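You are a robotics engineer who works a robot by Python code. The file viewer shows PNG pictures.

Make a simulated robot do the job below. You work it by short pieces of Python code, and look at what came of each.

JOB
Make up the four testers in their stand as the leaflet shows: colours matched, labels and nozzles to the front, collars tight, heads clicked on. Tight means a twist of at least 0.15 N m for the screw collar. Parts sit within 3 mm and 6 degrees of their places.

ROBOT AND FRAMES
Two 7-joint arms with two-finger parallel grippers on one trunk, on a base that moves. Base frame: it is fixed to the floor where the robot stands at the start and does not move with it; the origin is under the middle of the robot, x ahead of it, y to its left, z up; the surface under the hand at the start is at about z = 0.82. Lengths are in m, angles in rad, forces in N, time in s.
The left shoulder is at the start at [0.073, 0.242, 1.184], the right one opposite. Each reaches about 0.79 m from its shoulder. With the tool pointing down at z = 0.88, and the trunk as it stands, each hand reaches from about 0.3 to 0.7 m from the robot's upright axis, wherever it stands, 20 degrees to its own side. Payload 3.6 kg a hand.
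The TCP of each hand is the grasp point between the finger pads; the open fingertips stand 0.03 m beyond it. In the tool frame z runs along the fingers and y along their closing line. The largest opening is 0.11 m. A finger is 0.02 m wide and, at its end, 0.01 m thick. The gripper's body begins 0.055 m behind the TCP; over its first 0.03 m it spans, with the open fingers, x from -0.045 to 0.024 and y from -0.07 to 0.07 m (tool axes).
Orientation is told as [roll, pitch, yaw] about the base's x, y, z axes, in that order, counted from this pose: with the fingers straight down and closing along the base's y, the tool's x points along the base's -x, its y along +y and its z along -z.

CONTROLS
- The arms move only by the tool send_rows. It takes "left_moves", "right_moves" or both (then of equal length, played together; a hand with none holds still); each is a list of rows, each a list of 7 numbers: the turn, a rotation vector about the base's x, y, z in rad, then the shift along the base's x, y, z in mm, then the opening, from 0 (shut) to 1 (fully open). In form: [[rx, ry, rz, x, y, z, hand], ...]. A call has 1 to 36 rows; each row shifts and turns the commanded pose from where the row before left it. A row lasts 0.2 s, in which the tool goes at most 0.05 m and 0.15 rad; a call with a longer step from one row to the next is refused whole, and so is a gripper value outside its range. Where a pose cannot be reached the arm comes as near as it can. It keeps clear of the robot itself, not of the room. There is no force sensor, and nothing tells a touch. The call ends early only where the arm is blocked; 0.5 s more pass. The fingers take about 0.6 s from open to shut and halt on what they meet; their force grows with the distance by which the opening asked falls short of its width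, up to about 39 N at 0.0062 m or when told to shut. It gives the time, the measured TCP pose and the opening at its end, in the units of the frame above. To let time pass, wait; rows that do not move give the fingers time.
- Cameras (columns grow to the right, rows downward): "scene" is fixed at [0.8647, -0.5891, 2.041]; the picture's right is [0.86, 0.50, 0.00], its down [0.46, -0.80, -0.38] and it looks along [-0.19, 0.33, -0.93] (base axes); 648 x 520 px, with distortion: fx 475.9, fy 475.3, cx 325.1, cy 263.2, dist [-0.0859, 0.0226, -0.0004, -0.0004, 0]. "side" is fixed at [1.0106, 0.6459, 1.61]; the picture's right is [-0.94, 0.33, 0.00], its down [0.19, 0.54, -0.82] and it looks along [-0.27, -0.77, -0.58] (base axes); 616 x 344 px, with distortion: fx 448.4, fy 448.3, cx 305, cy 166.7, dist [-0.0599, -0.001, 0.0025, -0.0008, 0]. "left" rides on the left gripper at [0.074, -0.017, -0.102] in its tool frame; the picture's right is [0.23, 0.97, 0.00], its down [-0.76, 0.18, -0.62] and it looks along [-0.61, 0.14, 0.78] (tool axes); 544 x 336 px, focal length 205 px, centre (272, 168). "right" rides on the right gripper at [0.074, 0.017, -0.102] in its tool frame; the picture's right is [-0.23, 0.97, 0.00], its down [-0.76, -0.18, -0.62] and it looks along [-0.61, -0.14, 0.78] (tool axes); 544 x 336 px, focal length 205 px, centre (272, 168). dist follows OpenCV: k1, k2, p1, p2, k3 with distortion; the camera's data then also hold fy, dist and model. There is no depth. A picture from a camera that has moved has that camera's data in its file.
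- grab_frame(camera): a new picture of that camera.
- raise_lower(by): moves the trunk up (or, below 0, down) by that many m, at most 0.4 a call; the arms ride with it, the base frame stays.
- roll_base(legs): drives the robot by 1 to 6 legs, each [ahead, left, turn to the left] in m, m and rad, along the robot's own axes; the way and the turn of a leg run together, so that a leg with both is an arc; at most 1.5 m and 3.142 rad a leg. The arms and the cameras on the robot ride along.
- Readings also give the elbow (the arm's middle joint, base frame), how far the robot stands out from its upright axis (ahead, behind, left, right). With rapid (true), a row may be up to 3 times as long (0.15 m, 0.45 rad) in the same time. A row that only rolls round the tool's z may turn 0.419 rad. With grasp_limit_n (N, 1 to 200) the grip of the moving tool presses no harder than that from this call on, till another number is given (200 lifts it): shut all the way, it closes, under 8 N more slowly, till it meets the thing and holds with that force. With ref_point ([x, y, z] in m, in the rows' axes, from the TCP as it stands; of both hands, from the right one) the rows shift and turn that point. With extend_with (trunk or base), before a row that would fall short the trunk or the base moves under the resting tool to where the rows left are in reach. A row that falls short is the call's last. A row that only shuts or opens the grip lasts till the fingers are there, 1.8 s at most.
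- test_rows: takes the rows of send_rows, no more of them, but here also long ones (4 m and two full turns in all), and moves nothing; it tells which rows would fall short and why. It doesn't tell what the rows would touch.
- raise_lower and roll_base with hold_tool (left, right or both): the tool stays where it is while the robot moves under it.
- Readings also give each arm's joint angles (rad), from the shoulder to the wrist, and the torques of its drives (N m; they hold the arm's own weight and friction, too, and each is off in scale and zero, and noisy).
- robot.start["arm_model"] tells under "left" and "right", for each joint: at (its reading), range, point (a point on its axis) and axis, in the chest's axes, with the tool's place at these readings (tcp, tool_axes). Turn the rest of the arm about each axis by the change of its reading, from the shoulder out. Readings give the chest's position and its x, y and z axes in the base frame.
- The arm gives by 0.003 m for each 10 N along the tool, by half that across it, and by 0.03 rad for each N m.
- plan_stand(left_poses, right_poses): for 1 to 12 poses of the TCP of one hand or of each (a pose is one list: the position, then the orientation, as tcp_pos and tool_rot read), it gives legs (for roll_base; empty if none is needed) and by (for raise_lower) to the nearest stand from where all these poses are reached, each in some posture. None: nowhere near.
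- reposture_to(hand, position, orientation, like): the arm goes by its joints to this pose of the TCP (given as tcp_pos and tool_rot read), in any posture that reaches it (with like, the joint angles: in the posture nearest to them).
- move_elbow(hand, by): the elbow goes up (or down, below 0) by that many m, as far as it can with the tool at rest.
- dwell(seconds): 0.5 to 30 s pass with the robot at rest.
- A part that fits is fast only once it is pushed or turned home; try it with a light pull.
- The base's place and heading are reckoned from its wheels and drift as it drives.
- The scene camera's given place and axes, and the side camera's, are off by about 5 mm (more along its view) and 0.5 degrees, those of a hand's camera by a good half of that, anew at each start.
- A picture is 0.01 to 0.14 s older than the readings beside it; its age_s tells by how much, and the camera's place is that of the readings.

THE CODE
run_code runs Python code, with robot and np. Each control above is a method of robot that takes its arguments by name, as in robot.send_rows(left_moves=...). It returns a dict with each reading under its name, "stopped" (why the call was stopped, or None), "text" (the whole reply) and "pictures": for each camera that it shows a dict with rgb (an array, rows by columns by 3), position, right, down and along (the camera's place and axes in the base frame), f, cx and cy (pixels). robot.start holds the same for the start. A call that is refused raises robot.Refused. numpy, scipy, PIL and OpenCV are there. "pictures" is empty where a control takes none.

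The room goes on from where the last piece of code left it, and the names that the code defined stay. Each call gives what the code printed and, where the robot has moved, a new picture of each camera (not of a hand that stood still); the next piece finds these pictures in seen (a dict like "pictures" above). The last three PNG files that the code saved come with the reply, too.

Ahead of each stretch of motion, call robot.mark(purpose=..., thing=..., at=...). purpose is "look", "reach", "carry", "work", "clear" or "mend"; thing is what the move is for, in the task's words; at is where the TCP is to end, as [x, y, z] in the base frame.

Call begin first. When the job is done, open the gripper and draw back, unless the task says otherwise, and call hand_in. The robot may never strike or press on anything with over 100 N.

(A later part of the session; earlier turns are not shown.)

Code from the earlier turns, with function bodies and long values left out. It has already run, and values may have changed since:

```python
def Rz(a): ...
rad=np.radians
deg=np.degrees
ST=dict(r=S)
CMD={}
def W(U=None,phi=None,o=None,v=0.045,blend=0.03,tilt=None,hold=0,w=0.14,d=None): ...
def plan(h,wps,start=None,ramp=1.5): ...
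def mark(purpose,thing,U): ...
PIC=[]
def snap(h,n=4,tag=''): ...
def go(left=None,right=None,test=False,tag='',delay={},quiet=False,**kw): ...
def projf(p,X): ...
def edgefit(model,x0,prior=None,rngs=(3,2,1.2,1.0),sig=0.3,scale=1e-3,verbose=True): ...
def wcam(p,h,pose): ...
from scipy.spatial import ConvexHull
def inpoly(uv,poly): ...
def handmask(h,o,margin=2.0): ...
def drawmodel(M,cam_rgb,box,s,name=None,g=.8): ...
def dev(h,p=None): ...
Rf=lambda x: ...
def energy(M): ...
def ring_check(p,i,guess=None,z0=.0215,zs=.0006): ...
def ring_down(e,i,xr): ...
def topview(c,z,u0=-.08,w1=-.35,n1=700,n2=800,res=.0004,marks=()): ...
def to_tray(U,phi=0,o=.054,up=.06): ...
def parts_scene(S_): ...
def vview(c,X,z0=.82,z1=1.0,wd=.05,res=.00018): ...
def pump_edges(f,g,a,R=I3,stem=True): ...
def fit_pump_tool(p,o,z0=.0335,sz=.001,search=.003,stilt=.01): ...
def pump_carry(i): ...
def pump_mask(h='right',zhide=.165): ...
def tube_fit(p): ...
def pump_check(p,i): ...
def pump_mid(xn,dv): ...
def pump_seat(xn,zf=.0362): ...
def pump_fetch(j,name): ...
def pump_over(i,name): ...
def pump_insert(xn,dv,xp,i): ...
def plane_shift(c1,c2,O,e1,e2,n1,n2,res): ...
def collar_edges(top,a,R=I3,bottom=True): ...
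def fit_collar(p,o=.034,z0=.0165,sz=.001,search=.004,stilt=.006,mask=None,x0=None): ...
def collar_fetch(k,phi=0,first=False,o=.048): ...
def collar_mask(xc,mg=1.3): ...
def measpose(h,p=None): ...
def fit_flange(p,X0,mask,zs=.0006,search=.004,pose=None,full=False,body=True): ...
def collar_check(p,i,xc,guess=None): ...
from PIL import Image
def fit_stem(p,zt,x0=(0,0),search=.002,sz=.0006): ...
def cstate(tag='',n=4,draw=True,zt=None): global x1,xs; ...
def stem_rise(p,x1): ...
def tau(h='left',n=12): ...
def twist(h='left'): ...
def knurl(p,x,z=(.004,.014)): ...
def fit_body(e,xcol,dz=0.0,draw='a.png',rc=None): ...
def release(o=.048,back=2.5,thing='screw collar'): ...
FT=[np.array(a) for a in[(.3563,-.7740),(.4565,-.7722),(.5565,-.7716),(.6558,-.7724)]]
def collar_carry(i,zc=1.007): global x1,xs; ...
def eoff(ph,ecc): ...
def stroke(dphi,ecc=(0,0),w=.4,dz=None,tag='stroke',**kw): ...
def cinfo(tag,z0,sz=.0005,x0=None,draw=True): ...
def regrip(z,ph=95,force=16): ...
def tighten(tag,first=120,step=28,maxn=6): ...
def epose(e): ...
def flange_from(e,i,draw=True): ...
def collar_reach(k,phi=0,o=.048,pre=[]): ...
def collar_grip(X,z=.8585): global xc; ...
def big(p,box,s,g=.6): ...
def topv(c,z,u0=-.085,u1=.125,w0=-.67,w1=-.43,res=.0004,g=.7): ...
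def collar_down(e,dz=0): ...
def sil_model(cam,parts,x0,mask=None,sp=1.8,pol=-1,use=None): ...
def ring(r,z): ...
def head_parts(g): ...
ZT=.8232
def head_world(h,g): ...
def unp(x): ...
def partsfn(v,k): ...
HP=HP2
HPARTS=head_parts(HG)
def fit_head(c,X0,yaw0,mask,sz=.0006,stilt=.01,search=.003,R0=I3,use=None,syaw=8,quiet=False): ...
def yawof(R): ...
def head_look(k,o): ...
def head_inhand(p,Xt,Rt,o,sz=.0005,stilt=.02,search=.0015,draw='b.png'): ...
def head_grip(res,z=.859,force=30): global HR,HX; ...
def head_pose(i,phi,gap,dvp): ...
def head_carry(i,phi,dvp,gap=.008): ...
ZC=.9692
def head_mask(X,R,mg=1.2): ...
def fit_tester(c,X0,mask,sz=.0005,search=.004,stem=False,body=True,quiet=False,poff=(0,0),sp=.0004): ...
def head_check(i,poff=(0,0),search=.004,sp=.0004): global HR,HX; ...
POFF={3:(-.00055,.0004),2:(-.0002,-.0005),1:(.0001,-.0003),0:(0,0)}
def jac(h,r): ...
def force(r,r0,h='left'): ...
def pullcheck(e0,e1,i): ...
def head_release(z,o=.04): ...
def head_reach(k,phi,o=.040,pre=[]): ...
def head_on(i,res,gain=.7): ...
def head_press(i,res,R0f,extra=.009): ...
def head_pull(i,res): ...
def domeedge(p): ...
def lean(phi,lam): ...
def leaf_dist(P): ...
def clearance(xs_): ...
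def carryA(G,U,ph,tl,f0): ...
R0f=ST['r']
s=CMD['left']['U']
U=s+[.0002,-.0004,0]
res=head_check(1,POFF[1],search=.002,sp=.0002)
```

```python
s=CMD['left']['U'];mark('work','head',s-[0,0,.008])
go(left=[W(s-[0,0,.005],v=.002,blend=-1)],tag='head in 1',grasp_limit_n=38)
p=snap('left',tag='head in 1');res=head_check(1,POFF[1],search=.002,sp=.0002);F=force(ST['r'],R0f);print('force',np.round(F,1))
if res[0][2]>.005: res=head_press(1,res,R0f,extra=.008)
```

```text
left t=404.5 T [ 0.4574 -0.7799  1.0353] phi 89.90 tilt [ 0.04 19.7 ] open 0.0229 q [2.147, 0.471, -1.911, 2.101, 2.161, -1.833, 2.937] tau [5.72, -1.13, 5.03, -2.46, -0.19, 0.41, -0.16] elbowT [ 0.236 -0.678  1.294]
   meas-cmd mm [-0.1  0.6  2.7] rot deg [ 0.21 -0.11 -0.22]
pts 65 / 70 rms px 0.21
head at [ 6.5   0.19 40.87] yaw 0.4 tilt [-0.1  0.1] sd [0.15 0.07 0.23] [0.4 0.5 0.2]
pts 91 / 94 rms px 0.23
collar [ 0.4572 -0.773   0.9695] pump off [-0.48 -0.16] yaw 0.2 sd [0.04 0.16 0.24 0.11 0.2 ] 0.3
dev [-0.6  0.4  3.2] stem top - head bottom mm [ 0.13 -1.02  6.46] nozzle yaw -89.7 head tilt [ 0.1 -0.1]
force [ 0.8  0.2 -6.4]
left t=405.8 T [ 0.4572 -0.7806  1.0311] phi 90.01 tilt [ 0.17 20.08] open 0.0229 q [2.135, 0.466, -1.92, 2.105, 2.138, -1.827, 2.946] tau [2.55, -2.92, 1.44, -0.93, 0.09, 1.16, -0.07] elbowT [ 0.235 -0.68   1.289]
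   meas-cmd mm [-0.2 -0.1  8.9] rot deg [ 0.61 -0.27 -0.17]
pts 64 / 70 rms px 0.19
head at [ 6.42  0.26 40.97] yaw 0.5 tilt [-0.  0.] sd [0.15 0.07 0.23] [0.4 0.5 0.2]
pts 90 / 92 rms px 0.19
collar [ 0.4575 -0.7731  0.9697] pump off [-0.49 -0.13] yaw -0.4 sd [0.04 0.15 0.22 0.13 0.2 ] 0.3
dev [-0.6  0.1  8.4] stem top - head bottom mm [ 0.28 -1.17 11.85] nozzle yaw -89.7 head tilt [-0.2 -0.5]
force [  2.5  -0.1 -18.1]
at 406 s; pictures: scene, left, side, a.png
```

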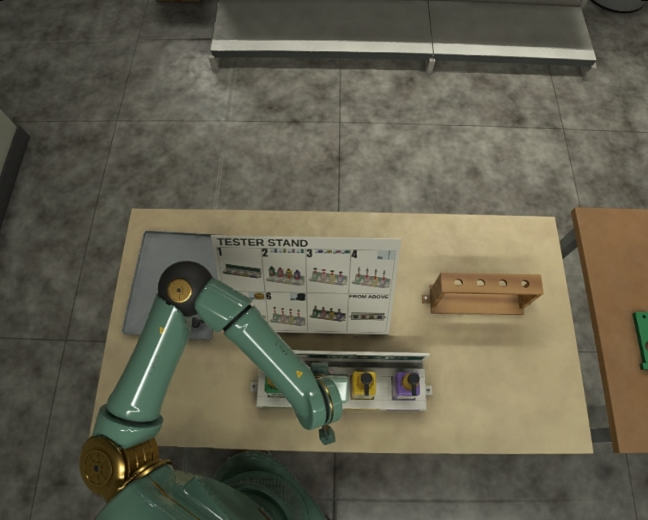

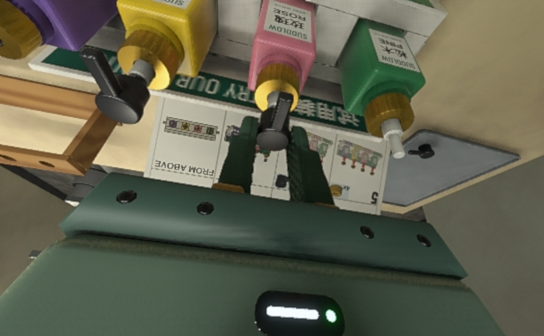

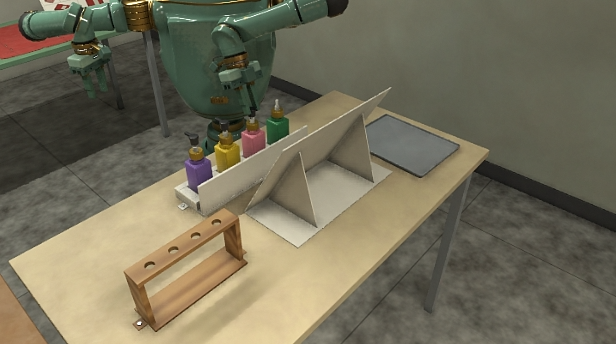

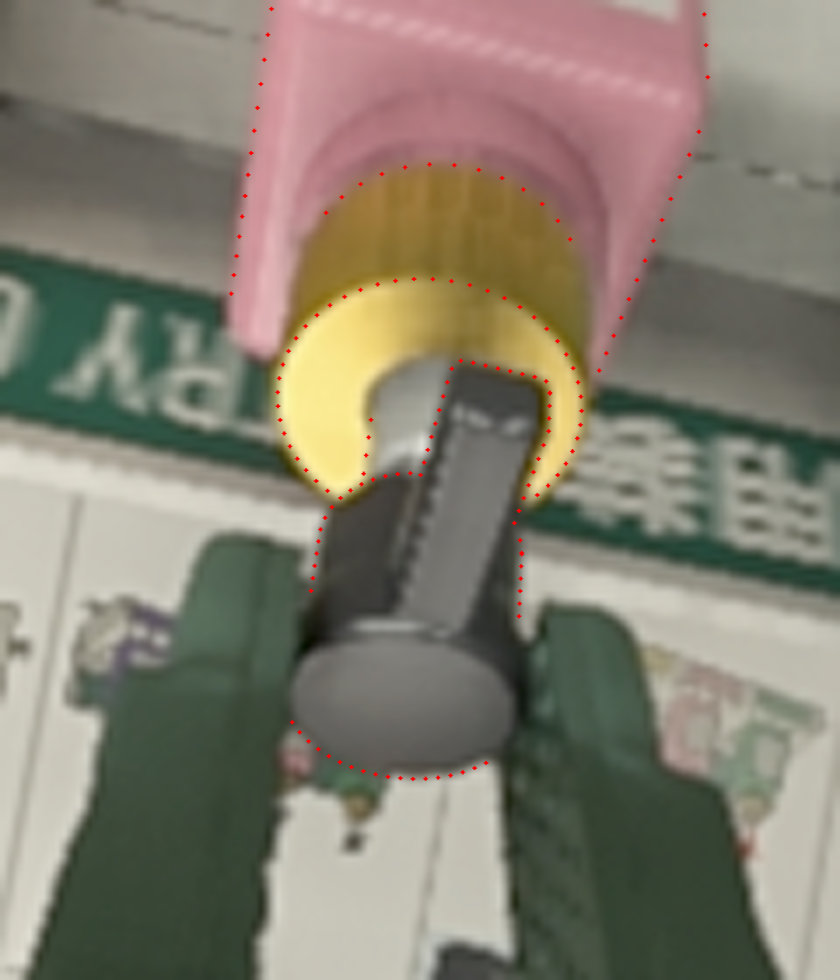

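```python
eprev=PIC[-1];s=CMD['left']['U']
go(left=[W(s-[0,0,.0035],v=.002,hold=1)],tag='head press 1b')
p=snap('left',tag='head press 1b');res=head_check(1,POFF[1],search=.002,sp=.0002);print('force',np.round(force(ST['r'],R0f),1))
pullcheck(eprev,PIC[-1],1)
```

```text
left t=406.9 T [ 0.4571 -0.7808  1.0309] phi 90.01 tilt [ 0.34 20.29] open 0.0229 q [2.136, 0.466, -1.922, 2.108, 2.131, -1.826, 2.951] tau [0.43, -2.93, -0.88, 0.23, 0.53, 1.62, -0.07] elbowT [ 0.235 -0.68   1.289]
   meas-cmd mm [-0.4 -0.4 12.2] rot deg [ 0.84 -0.43 -0.23]
pts 65 / 70 rms px 0.20
head at [ 6.34  0.23 40.96] yaw 0.5 tilt [ 0.  -0.1] sd [0.16 0.07 0.23] [0.4 0.5 0.2]
pts 91 / 92 rms px 0.21
collar [ 0.4578 -0.7729  0.9696] pump off [-0.45 -0.12] yaw -0.4 sd [0.04 0.15 0.22 0.13 0.2 ] 0.3
dev [-0.4  0.2 11.6] stem top - head bottom mm [ 0.33 -1.35 12.01] nozzle yaw -89.7 head tilt [-0.4 -0.9]
force [  1.8  -0.3 -25.1]
hand rose -0.3 mm; collar in the picture moved [ 0.14 -0.02] px (0.55 px per mm if the head came off)
at 407 s; pictures: scene, side, a.png
```

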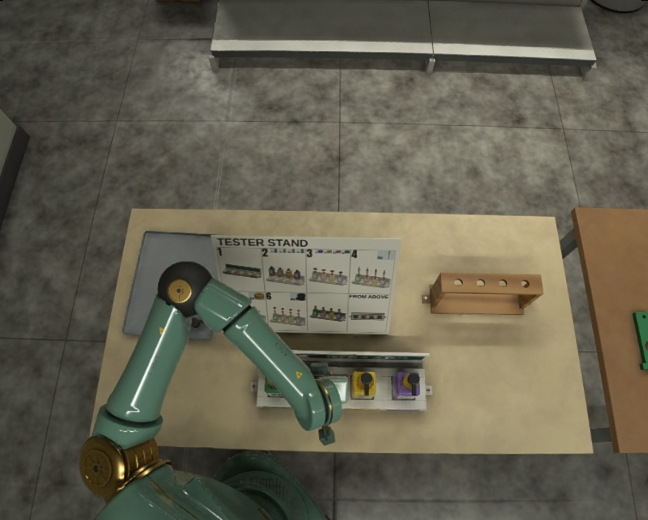

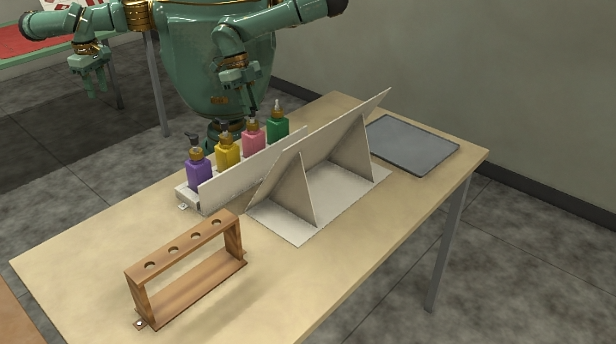

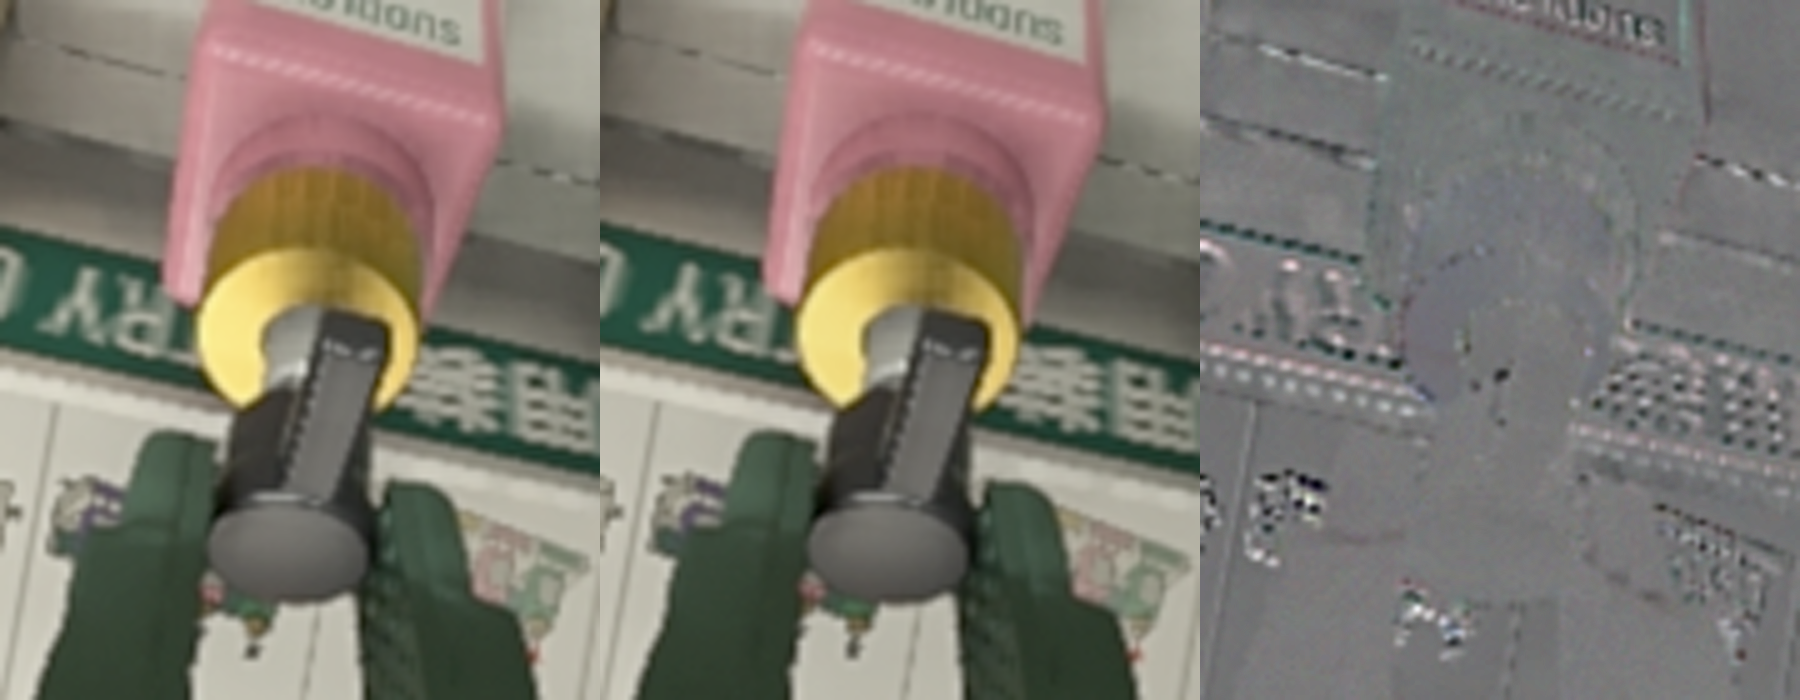

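```python
def head_pull(i,res,up_=.005):
    e0=PIC[-1];s=CMD['left']['U'];zs=s[2]+res[2][2];U=np.r_[s[:2],zs+up_];mark('work','head',U)
    go(left=[W(U,v=.006,hold=1)],tag='head pull %d'%i)
    p=snap('left',tag='head pull %d'%i);pullcheck(e0,PIC[-1],i);return zs
zs=head_pull(1,res)
```

```text
left t=408.2 T [ 0.4577 -0.7806  1.0358] phi 90.01 tilt [-0.   19.49] open 0.0229 q [2.155, 0.469, -1.916, 2.107, 2.164, -1.824, 2.937] tau [8.36, -1.46, 7.33, -2.59, -0.31, -0.04, -0.13] elbowT [ 0.234 -0.678  1.293]
   meas-cmd mm [ 0.2 -0.2  0.5] rot deg [-0.02 -0.11 -0.11]
hand rose 5.7 mm; collar in the picture moved [-0.51  0.06] px (0.55 px per mm if the head came off)
at 408 s; pictures: scene, left, side, a.png
```

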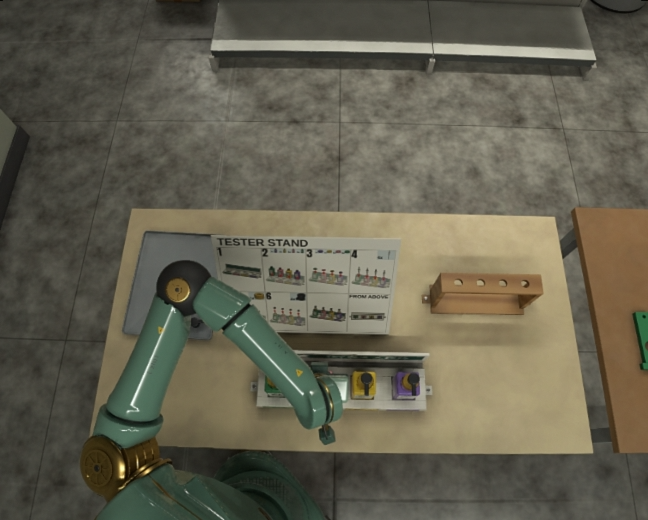

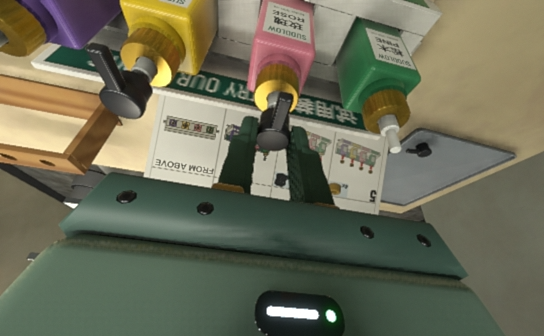

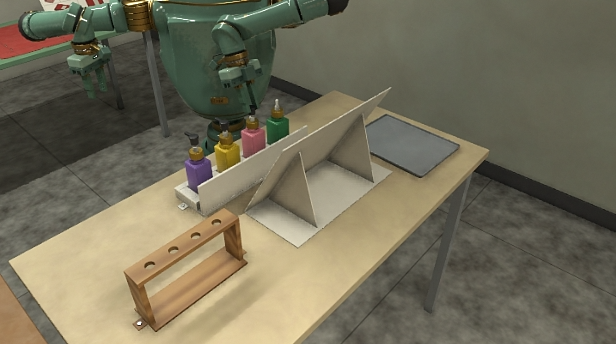

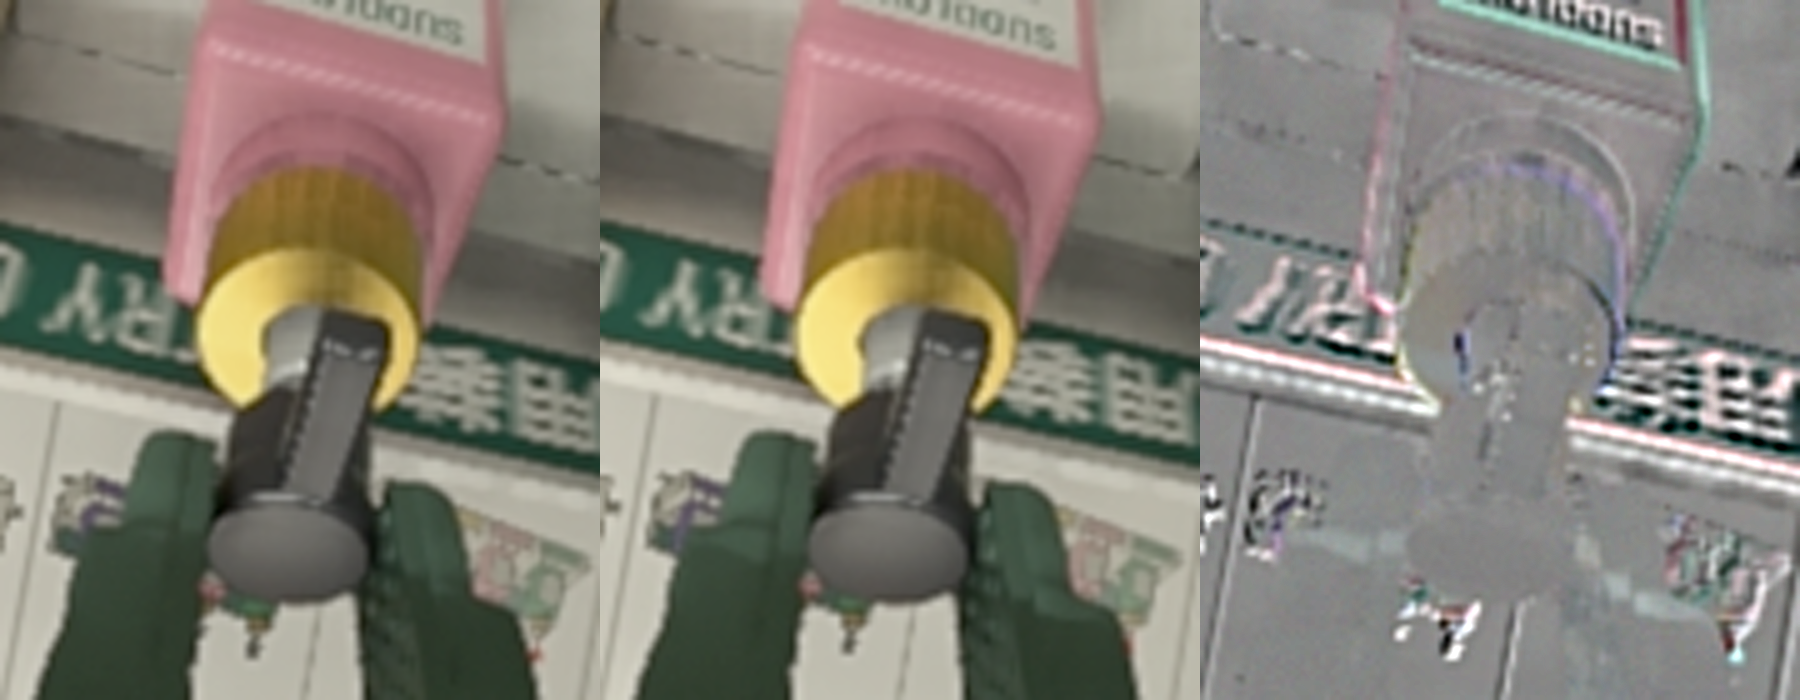

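```python
for e in[e for e in PIC if e['tag'] in('head over 1','head near 1','collar over 1','screw1 regrip','tight1')]:
    c=wcam(e['p'],'left',epose(e));print(e['tag'],end=' ');x,M=fit_tester(c,np.r_[FT[0],ZC],handmask('left',e['r']['left_opening']+.002))
e=[e for e in PIC if e['tag']=='over head C'][-1]
X,Rh,M=fit_head(wcam(e['p'],'left',epose(e)),np.r_[HP['B'][:2],ZT],HP['B'][2],handmask('left',.044),stilt=.003,search=.003)
HP['B'][2]=yawof(Rh);DEVT=np.array([-.001,0,.0])
s=CMD['left']['U'];Ug=np.r_[HP['B'][:2],.859]
wp=[W([s[0],s[1],1.078],blend=.015),W([.28,-.69,1.07],(90+2*HP['B'][2])/3,.04,blend=.05,tilt=[0,0,0]),W([.11,-.64,.99],HP['B'][2],blend=.06),W([Ug[0],Ug[1],.92],blend=.02),W(Ug,v=.014,blend=-1)]
cl=clearance(plan('left',wp));print(cl.min(0))
if cl.min()>.025: res=head_reach('B',HP['B'][2],pre=head_release(zs-.0012))
```

```text
collar over 1 pts 95 / 109 rms px 0.27
collar [ 0.3577 -0.7737  0.9697] pump off [0.22 0.04] yaw -0.8 sd [0.24 0.13 0.27 0.16 0.11] 0.5
screw1 regrip pts 96 / 105 rms px 0.26
collar [ 0.3575 -0.7744  0.9693] pump off [0.19 0.19] yaw -1.3 sd [0.22 0.12 0.22 0.15 0.11] 0.5
tight1 pts 96 / 107 rms px 0.32
collar [ 0.3576 -0.7738  0.9687] pump off [0.55 0.25] yaw -0.2 sd [0.09 0.09 0.16 0.07 0.08] 0.4
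head over 1 pts 95 / 111 rms px 0.29
collar [ 0.3573 -0.7735  0.9694] pump off [0.31 0.09] yaw -0.8 sd [0.25 0.19 0.31 0.15 0.16] 0.5
head near 1 pts 93 / 111 rms px 0.27
collar [ 0.3579 -0.7746  0.9696] pump off [0.31 0.06] yaw -1.5 sd [0.22 0.19 0.28 0.15 0.15] 0.5
pts 79 / 90 rms px 0.22
head at [ 122.71 -619.5   822.44] yaw 9.1 tilt [-0.   0.2] sd [0.31 0.15 0.29] [0.2 0.2 0.2]
[0.043  0.0521 0.1433 0.0512]
24 rows; every row is in reach
left t=414.0 T [ 0.1213 -0.6163  0.8849] phi 9.11 tilt [0.05 0.07] open 0.04 q [1.995, 1.787, -2.175, 2.101, 1.803, -1.564, 0.201] tau [1.07, -4.67, 7.41, 1.36, -0.21, 0.2, -0.13] elbowT [-0.12  -0.758  1.158]
   meas-cmd mm [-3.3  1.7  0.9] rot deg [ 0.07 -0.05 -0.01]
dev [-2.5  1.4  0.6]
pts 75 / 82 rms px 0.18
head at [ 122.75 -618.95  823.29] yaw 8.9 tilt [ 0.1 -0.3] sd [0.15 0.08 0.33] [0.2 0.2 0.3]
at 414 s; pictures: scene, left, side, a.png
```

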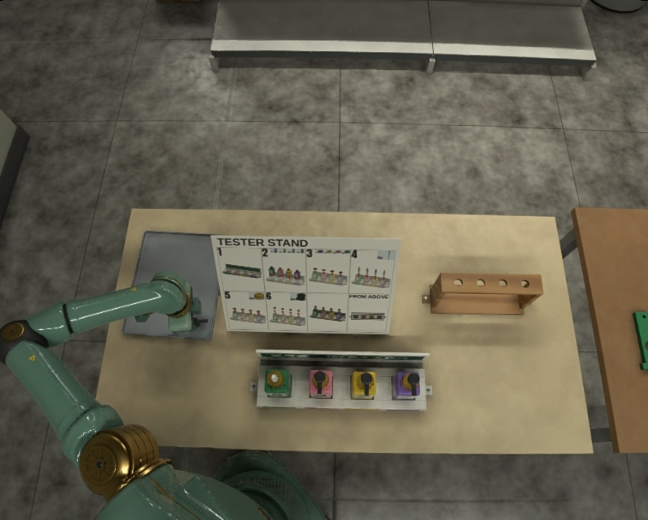

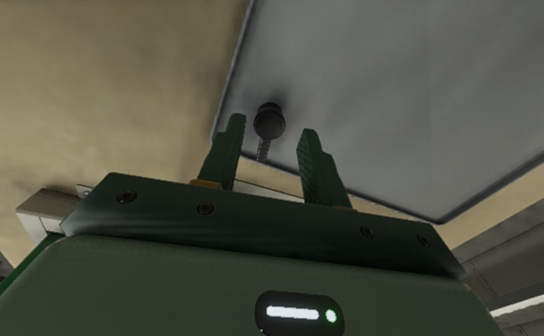

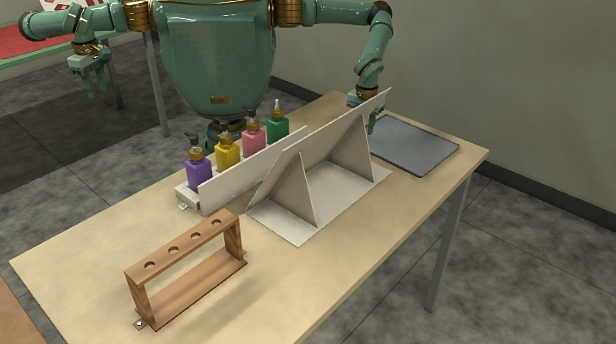

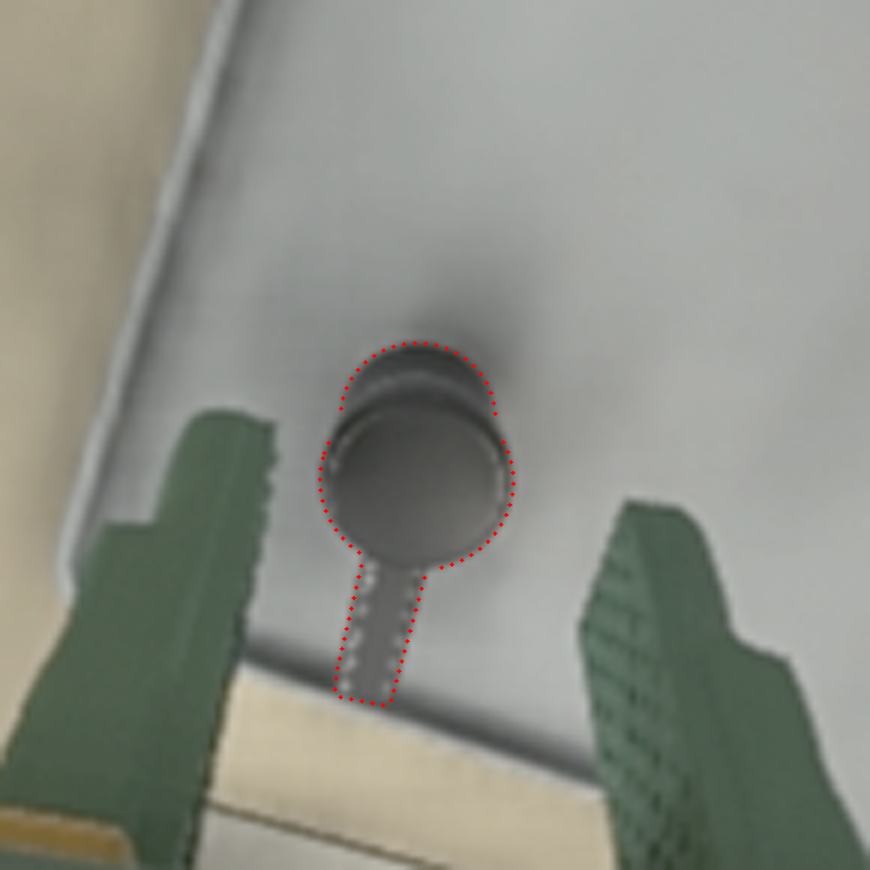

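```python
POFF[0]=(.00035,.00015);FT[0]=np.array([.3567,-.7745])
if head_grip(res,z=.8595,force=34):
    p=head_carry(0,-90,np.array([-.0008,.001,.0005]),gap=.006)
    if p is not None: res=head_check(0,POFF[0])
```

```text
left t=415.8 T [ 0.1233 -0.6191  0.86  ] phi 9.05 tilt [-0.07  0.05] open 0.0233 q [1.925, 1.742, -2.218, 2.07, 1.719, -1.422, 0.173] tau [0.96, -4.68, 6.99, 1.09, -0.17, 0.17, -0.12] elbowT [-0.113 -0.746  1.158]
   meas-cmd mm [-1.2  0.8  0.8] rot deg [ 0.05  0.07 -0.07]
dev [-1.8  0.4  1.3]
pts 56 / 68 rms px 0.18
head at [-1.04 -0.17 37.49] yaw 0.1 tilt [ 1.2 -0.1] sd [0.16 0.14 0.25] [0.3 0.6 0.4]
in world: yaw 8.9 axis tilt [-0.3  1.2]
[ 0.3568 -0.7745  1.0447] -89.88006941387093 [ 0.1105 -1.3156  0.    ]
19 rows; every row is in reach
left t=420.2 T [ 0.3557 -0.7734  1.0431] phi -89.55 tilt [1.2  0.01] open 0.0232 q [1.873, 0.976, -1.541, 2.332, 2.368, -1.96, -0.34] tau [6.06, -2.75, 6.78, -1.7, -0.21, 0.19, -0.09] elbowT [ 0.096 -0.636  1.214]
   meas-cmd mm [-1.1  1.1 -1.6] rot deg [-0.11  0.11  0.32]
dev [-1.   1.8 -1.5]
pts 71 / 71 rms px 0.18
head at [-1.15  0.06 37.19] yaw 0.1 tilt [-0.5  0.3] sd [0.13 0.08 0.2 ] [0.2 0.4 0.3]
pts 73 / 74 rms px 0.27
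collar [ 0.3565 -0.7739  0.9688] pump off [ 0.54 -0.4 ] yaw -0.0 sd [0.07 0.13 0.38 0.13 0.22] 0.4
dev [-1.   1.8 -1.5] stem top - head bottom mm [ 0.32 -0.48 -4.98] nozzle yaw -89.4 head tilt [-0.4 -0.2]
at 420 s; pictures: scene, left, side, b.png, a.png
```

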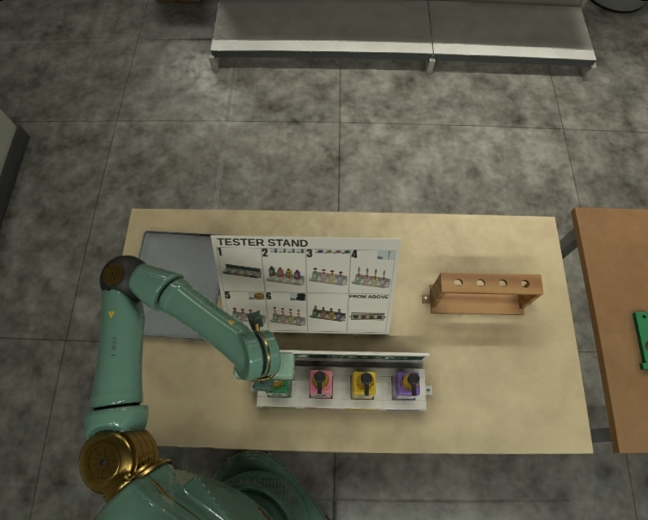

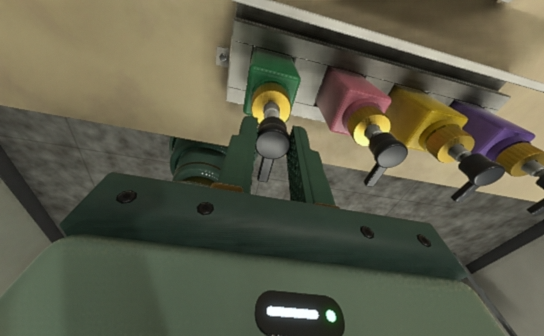

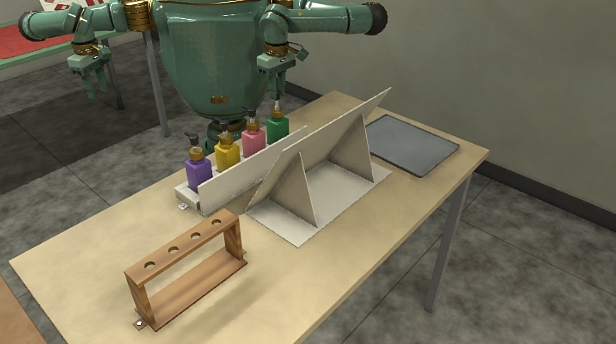

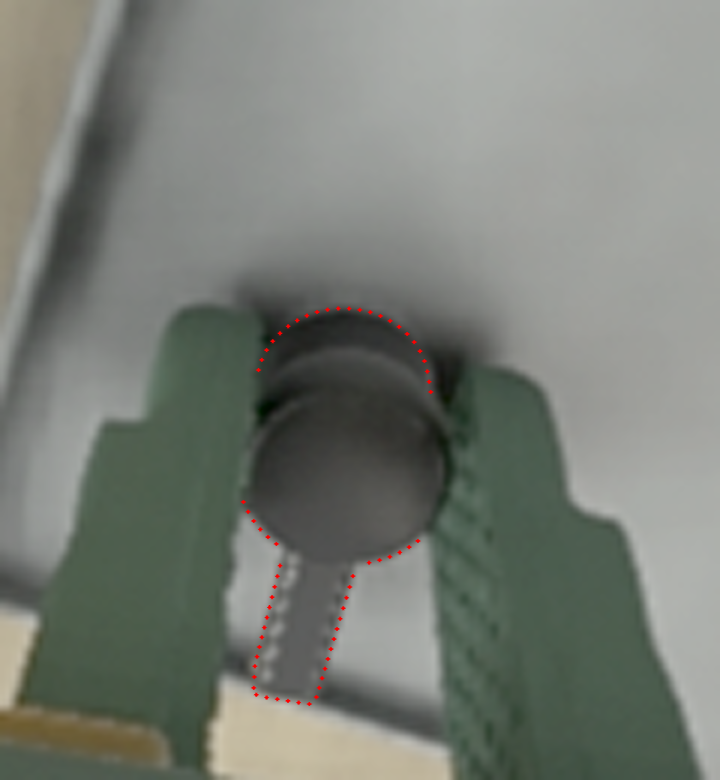

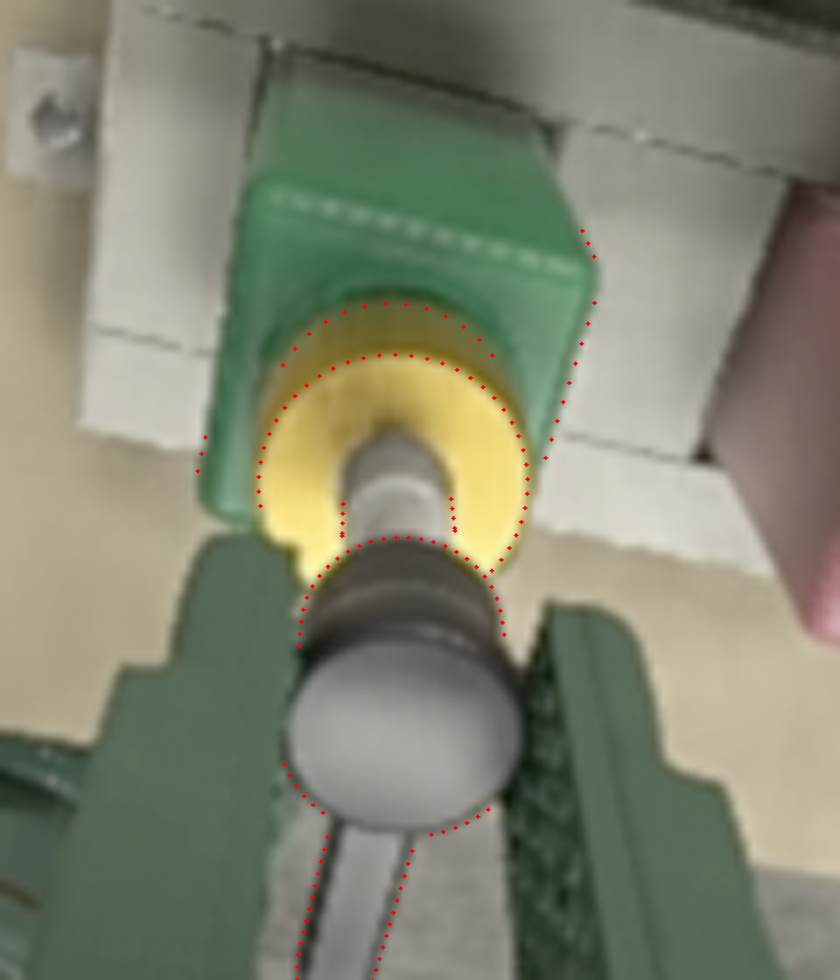

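```python
POFF[0]=(.00045,.0001);FT[0]=np.array([.3565,-.7741]);HX,HR=res[3],res[4]
U=CMD['left']['U']+[.0001,.0005,-.0033];mark('carry','head',U-[0,0,.014])
go(left=[W(U,v=.002,hold=1)],tag='head near 0')
p=snap('left',tag='head near 0');res=head_check(0,POFF[0],search=.002,sp=.00015)
```

```text
left t=421.3 T [ 0.3566 -0.7717  1.0426] phi -89.55 tilt [1.32 0.01] open 0.0232 q [1.866, 0.977, -1.543, 2.33, 2.358, -1.957, -0.346] tau [6.03, -1.78, 7.06, -1.23, -0.16, 0.21, -0.13] elbowT [ 0.094 -0.641  1.212]
   meas-cmd mm [-0.3  2.4  1.2] rot deg [-0.11 -0.    0.32]
pts 70 / 70 rms px 0.17
head at [-1.08  0.07 37.1 ] yaw 0.1 tilt [-0.2  0. ] sd [0.13 0.08 0.2 ] [0.2 0.4 0.3]
pts 83 / 83 rms px 0.25
collar [ 0.3567 -0.7738  0.9695] pump off [0.34 0.08] yaw 0.4 sd [0.05 0.11 0.32 0.1  0.15] 0.3
dev [-0.8  2.7  0.3] stem top - head bottom mm [-0.02 -1.28 -2.98] nozzle yaw -89.4 head tilt [-0.7 -0.2]
at 421 s; pictures: scene, side, a.png
```

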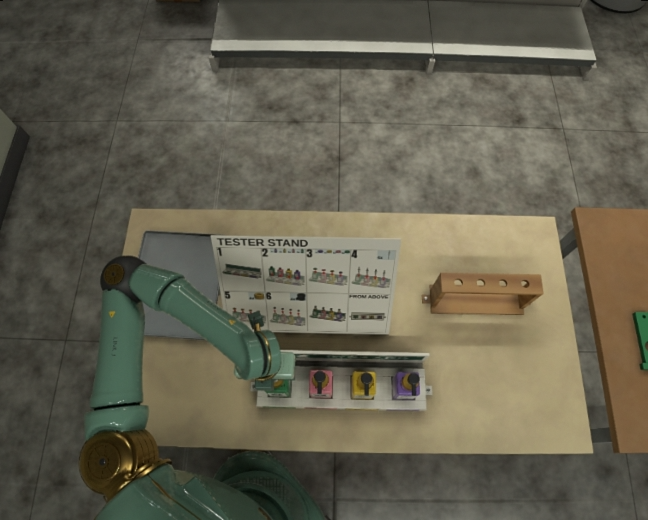

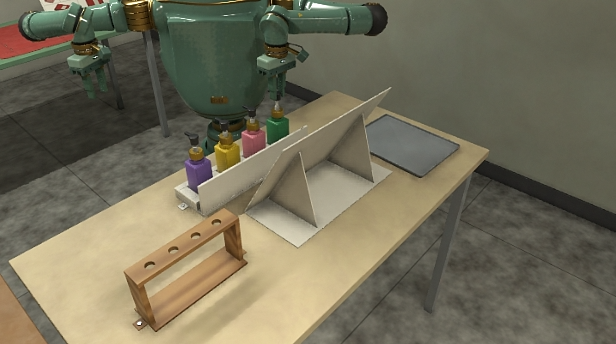

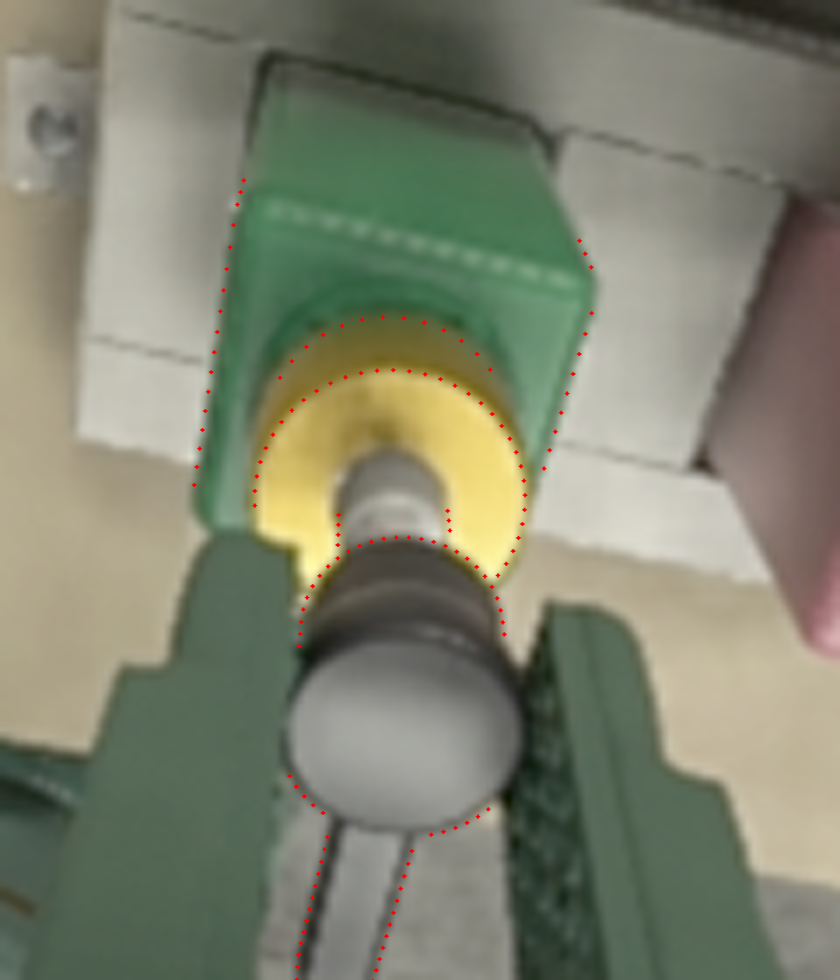

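```python
R0f=ST['r'];res=head_on(0,res,gain=.85);F=force(ST['r'],R0f);print('force',np.round(F,1))
if res[0][2]>.003 and F[2]>-7: res=head_press(0,res,R0f,extra=.010)
```

```text
left t=422.6 T [ 0.3553 -0.7719  1.0344] phi -89.84 tilt [1.37 0.  ] open 0.0232 q [1.845, 0.977, -1.545, 2.339, 2.33, -1.946, -0.351] tau [5.52, -2.69, 5.35, -0.66, -0.06, 0.19, -0.06] elbowT [ 0.096 -0.64   1.212]
   meas-cmd mm [-1.6  3.2  1.5] rot deg [-0.11 -0.06  0.04]
pts 71 / 71 rms px 0.17
head at [-1.12  0.06 37.24] yaw 0.1 tilt [-0.1 -0.1] sd [0.13 0.08 0.2 ] [0.2 0.4 0.3]
pts 78 / 82 rms px 0.28
collar [ 0.3563 -0.7736  0.9687] pump off [0.21 0.05] yaw 0.2 sd [0.06 0.12 0.31 0.13 0.19] 0.3
dev [-1.3  1.8  1.4] stem top - head bottom mm [-0.08  0.84  3.7 ] nozzle yaw -89.8 head tilt [-0.7 -0.1]
force [-0.4 -0.3 -3.8]
left t=424.7 T [ 0.3557 -0.7738  1.0273] phi -89.90 tilt [1.66 0.4 ] open 0.0227 q [1.819, 0.976, -1.546, 2.34, 2.29, -1.934, -0.354] tau [-0.08, -3.38, -2.8, -0.15, -0.1, 0.56, -0.06] elbowT [ 0.096 -0.635  1.203]
   meas-cmd mm [-1.2  1.3 11.3] rot deg [ 0.29 -0.35 -0.02]
pts 66 / 66 rms px 0.15
head at [-1.17 -0.09 37.31] yaw 0.0 tilt [ 0.3 -0.4] sd [0.13 0.09 0.2 ] [0.2 0.4 0.3]
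pts 71 / 74 rms px 0.29
collar [ 0.3563 -0.7741  0.9695] pump off [0.45 0.1 ] yaw 0.7 sd [0.06 0.11 0.3  0.2  0.2 ] 0.3
dev [-0.9  1.4 11.4] stem top - head bottom mm [-0.15  0.62 11.54] nozzle yaw -89.9 head tilt [-0.5 -0.2]
force [  2.6  -1.3 -29.6]
at 425 s; pictures: scene, left, side, a.png
```

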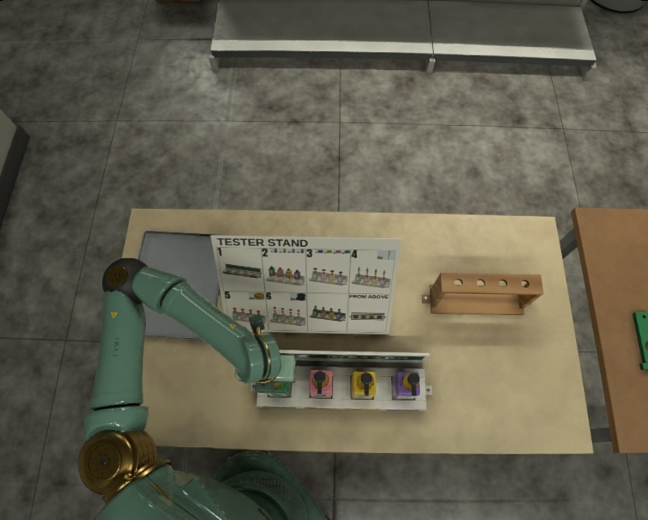

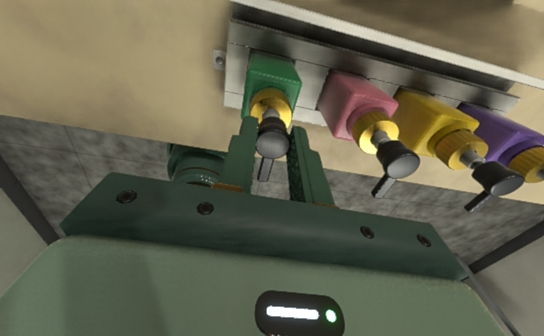

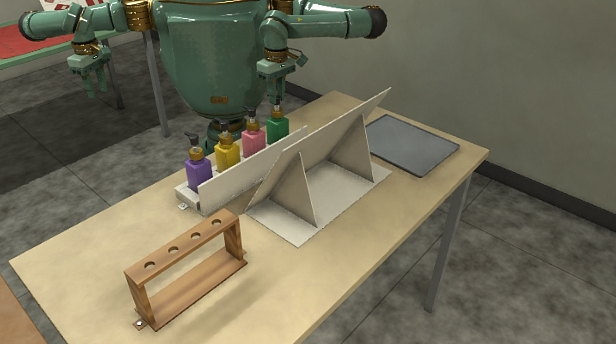

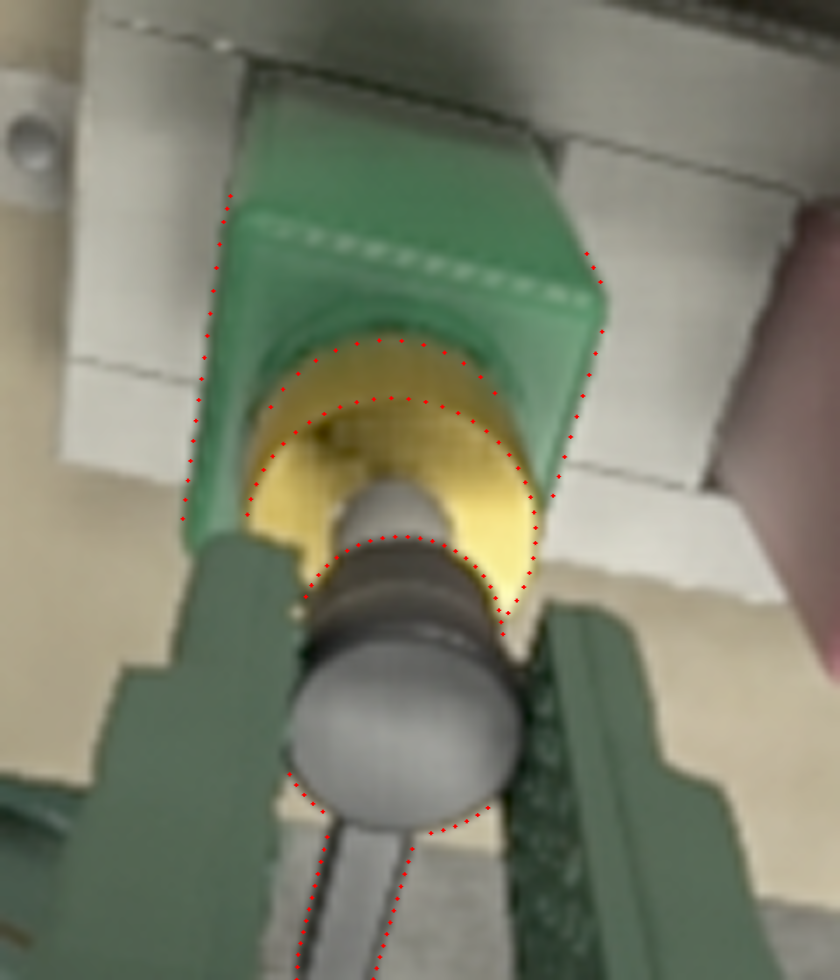

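```python
zs=head_pull(0,res,up_=.0045)
def measure(e,j,draw=True):
    c=wcam(e['p'],'left',epose(e));hm_=handmask('left',e['r']['left_opening']+.002)
    H0=np.r_[FT[j],.990];qs=[]
    for P in HPARTS:
        uv=projf(c,P@Rz(rad(-90)).T+H0);qs.append(uv[ConvexHull(uv).vertices])
    km=lambda uv:np.all([inpoly(uv,q)<-2.5 for q in qs],0)
    x,M2=fit_tester(c,np.r_[FT[j],ZC+.0003],lambda uv:hm_(uv)&km(uv),quiet=True,search=.003,poff=np.array(POFF[j]),sp=.0002)
    q=x[:2]+x[3:5]
    parts=lambda y:[P@Rz(rad(-90)+y[3]*30).T+np.r_[q+y[:2],x[2]+y[2]] for P in HPARTS]
    y=np.array([0,0,.0205,0]);m=sil_model(c,parts,y,hm_);y=max((y+[0,0,a,0] for a in np.arange(-.003,.003,.0003)),key=lambda y:energy(m(y)))
    for rg in[(2,1.5),(1.2,1)]:
        m=sil_model(c,parts,y,hm_);y,s=edgefit(m,y,lambda y:np.r_[y[:2]/.0001],rngs=rg,verbose=False)
    print(e['tag'],j,'collar',np.round(x[:3],4),'bottle yaw %.1f'%deg(x[5]*30),'| head bottom above collar %.2f mm'%(y[2]*1000),'nozzle off front %.1f deg'%deg(y[3]*30),'off',np.round(y[:2]*1000,2))
    uv=projf(c,np.r_[FT[j],.98][None])[0].astype(int);x0=int(np.clip(uv[0]-70,0,404));y0=int(np.clip(uv[1]-65,0,196));return drawmodel(M2+m(y),c['rgb'],(x0,y0,x0+140,y0+140),4,None,g=.65)
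last=lambda t:[e for e in PIC if e['tag']==t][-1]
ims=[measure(last(t),j) for t,j in[('head near 0',1),('head on 0',1),('head near 0',2),('head near 2',3),('head on 2',3),('head near 1',2)]]
Image.fromarray(np.vstack([np.hstack(ims[:3]),np.hstack(ims[3:])])).save('b.png')
```

```text
left t=425.9 T [ 0.3556 -0.773   1.031 ] phi -89.90 tilt [1.37 0.12] open 0.0227 q [1.836, 0.979, -1.545, 2.34, 2.318, -1.943, -0.353] tau [6.36, -2.14, 6.93, -1.59, -0.19, 0.2, -0.1] elbowT [ 0.094 -0.638  1.208]
   meas-cmd mm [-1.3  2.1 -0.9] rot deg [ 0.01 -0.06 -0.02]
hand rose 3.8 mm; collar in the picture moved [ 0.94 -0.05] px (0.55 px per mm if the head came off)
head near 0 1 collar [ 0.4568 -0.7726  0.9695] bottle yaw 0.3 | head bottom above collar 21.06 mm nozzle off front 0.9 deg off [-0.06 -0.14]
head on 0 1 collar [ 0.4562 -0.7722  0.9692] bottle yaw 0.2 | head bottom above collar 20.91 mm nozzle off front 1.0 deg off [-0.06 -0.25]
head near 0 2 collar [ 0.5556 -0.7725  0.969 ] bottle yaw 2.3 | head bottom above collar 21.45 mm nozzle off front 1.0 deg off [ 0.01 -0.11]
head near 2 3 collar [ 0.6555 -0.7721  0.9695] bottle yaw 0.3 | head bottom above collar 21.52 mm nozzle off front 0.6 deg off [-0.18 -0.45]
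head on 2 3 collar [ 0.6561 -0.7725  0.9688] bottle yaw 0.5 | head bottom above collar 21.81 mm nozzle off front 0.5 deg off [-0.15 -0.36]
head near 1 2 collar [ 0.5552 -0.7724  0.9694] bottle yaw 2.5 | head bottom above collar 21.03 mm nozzle off front 0.7 deg off [0.02 0.32]
at 426 s; pictures: scene, left, side, a.png, b.png
```

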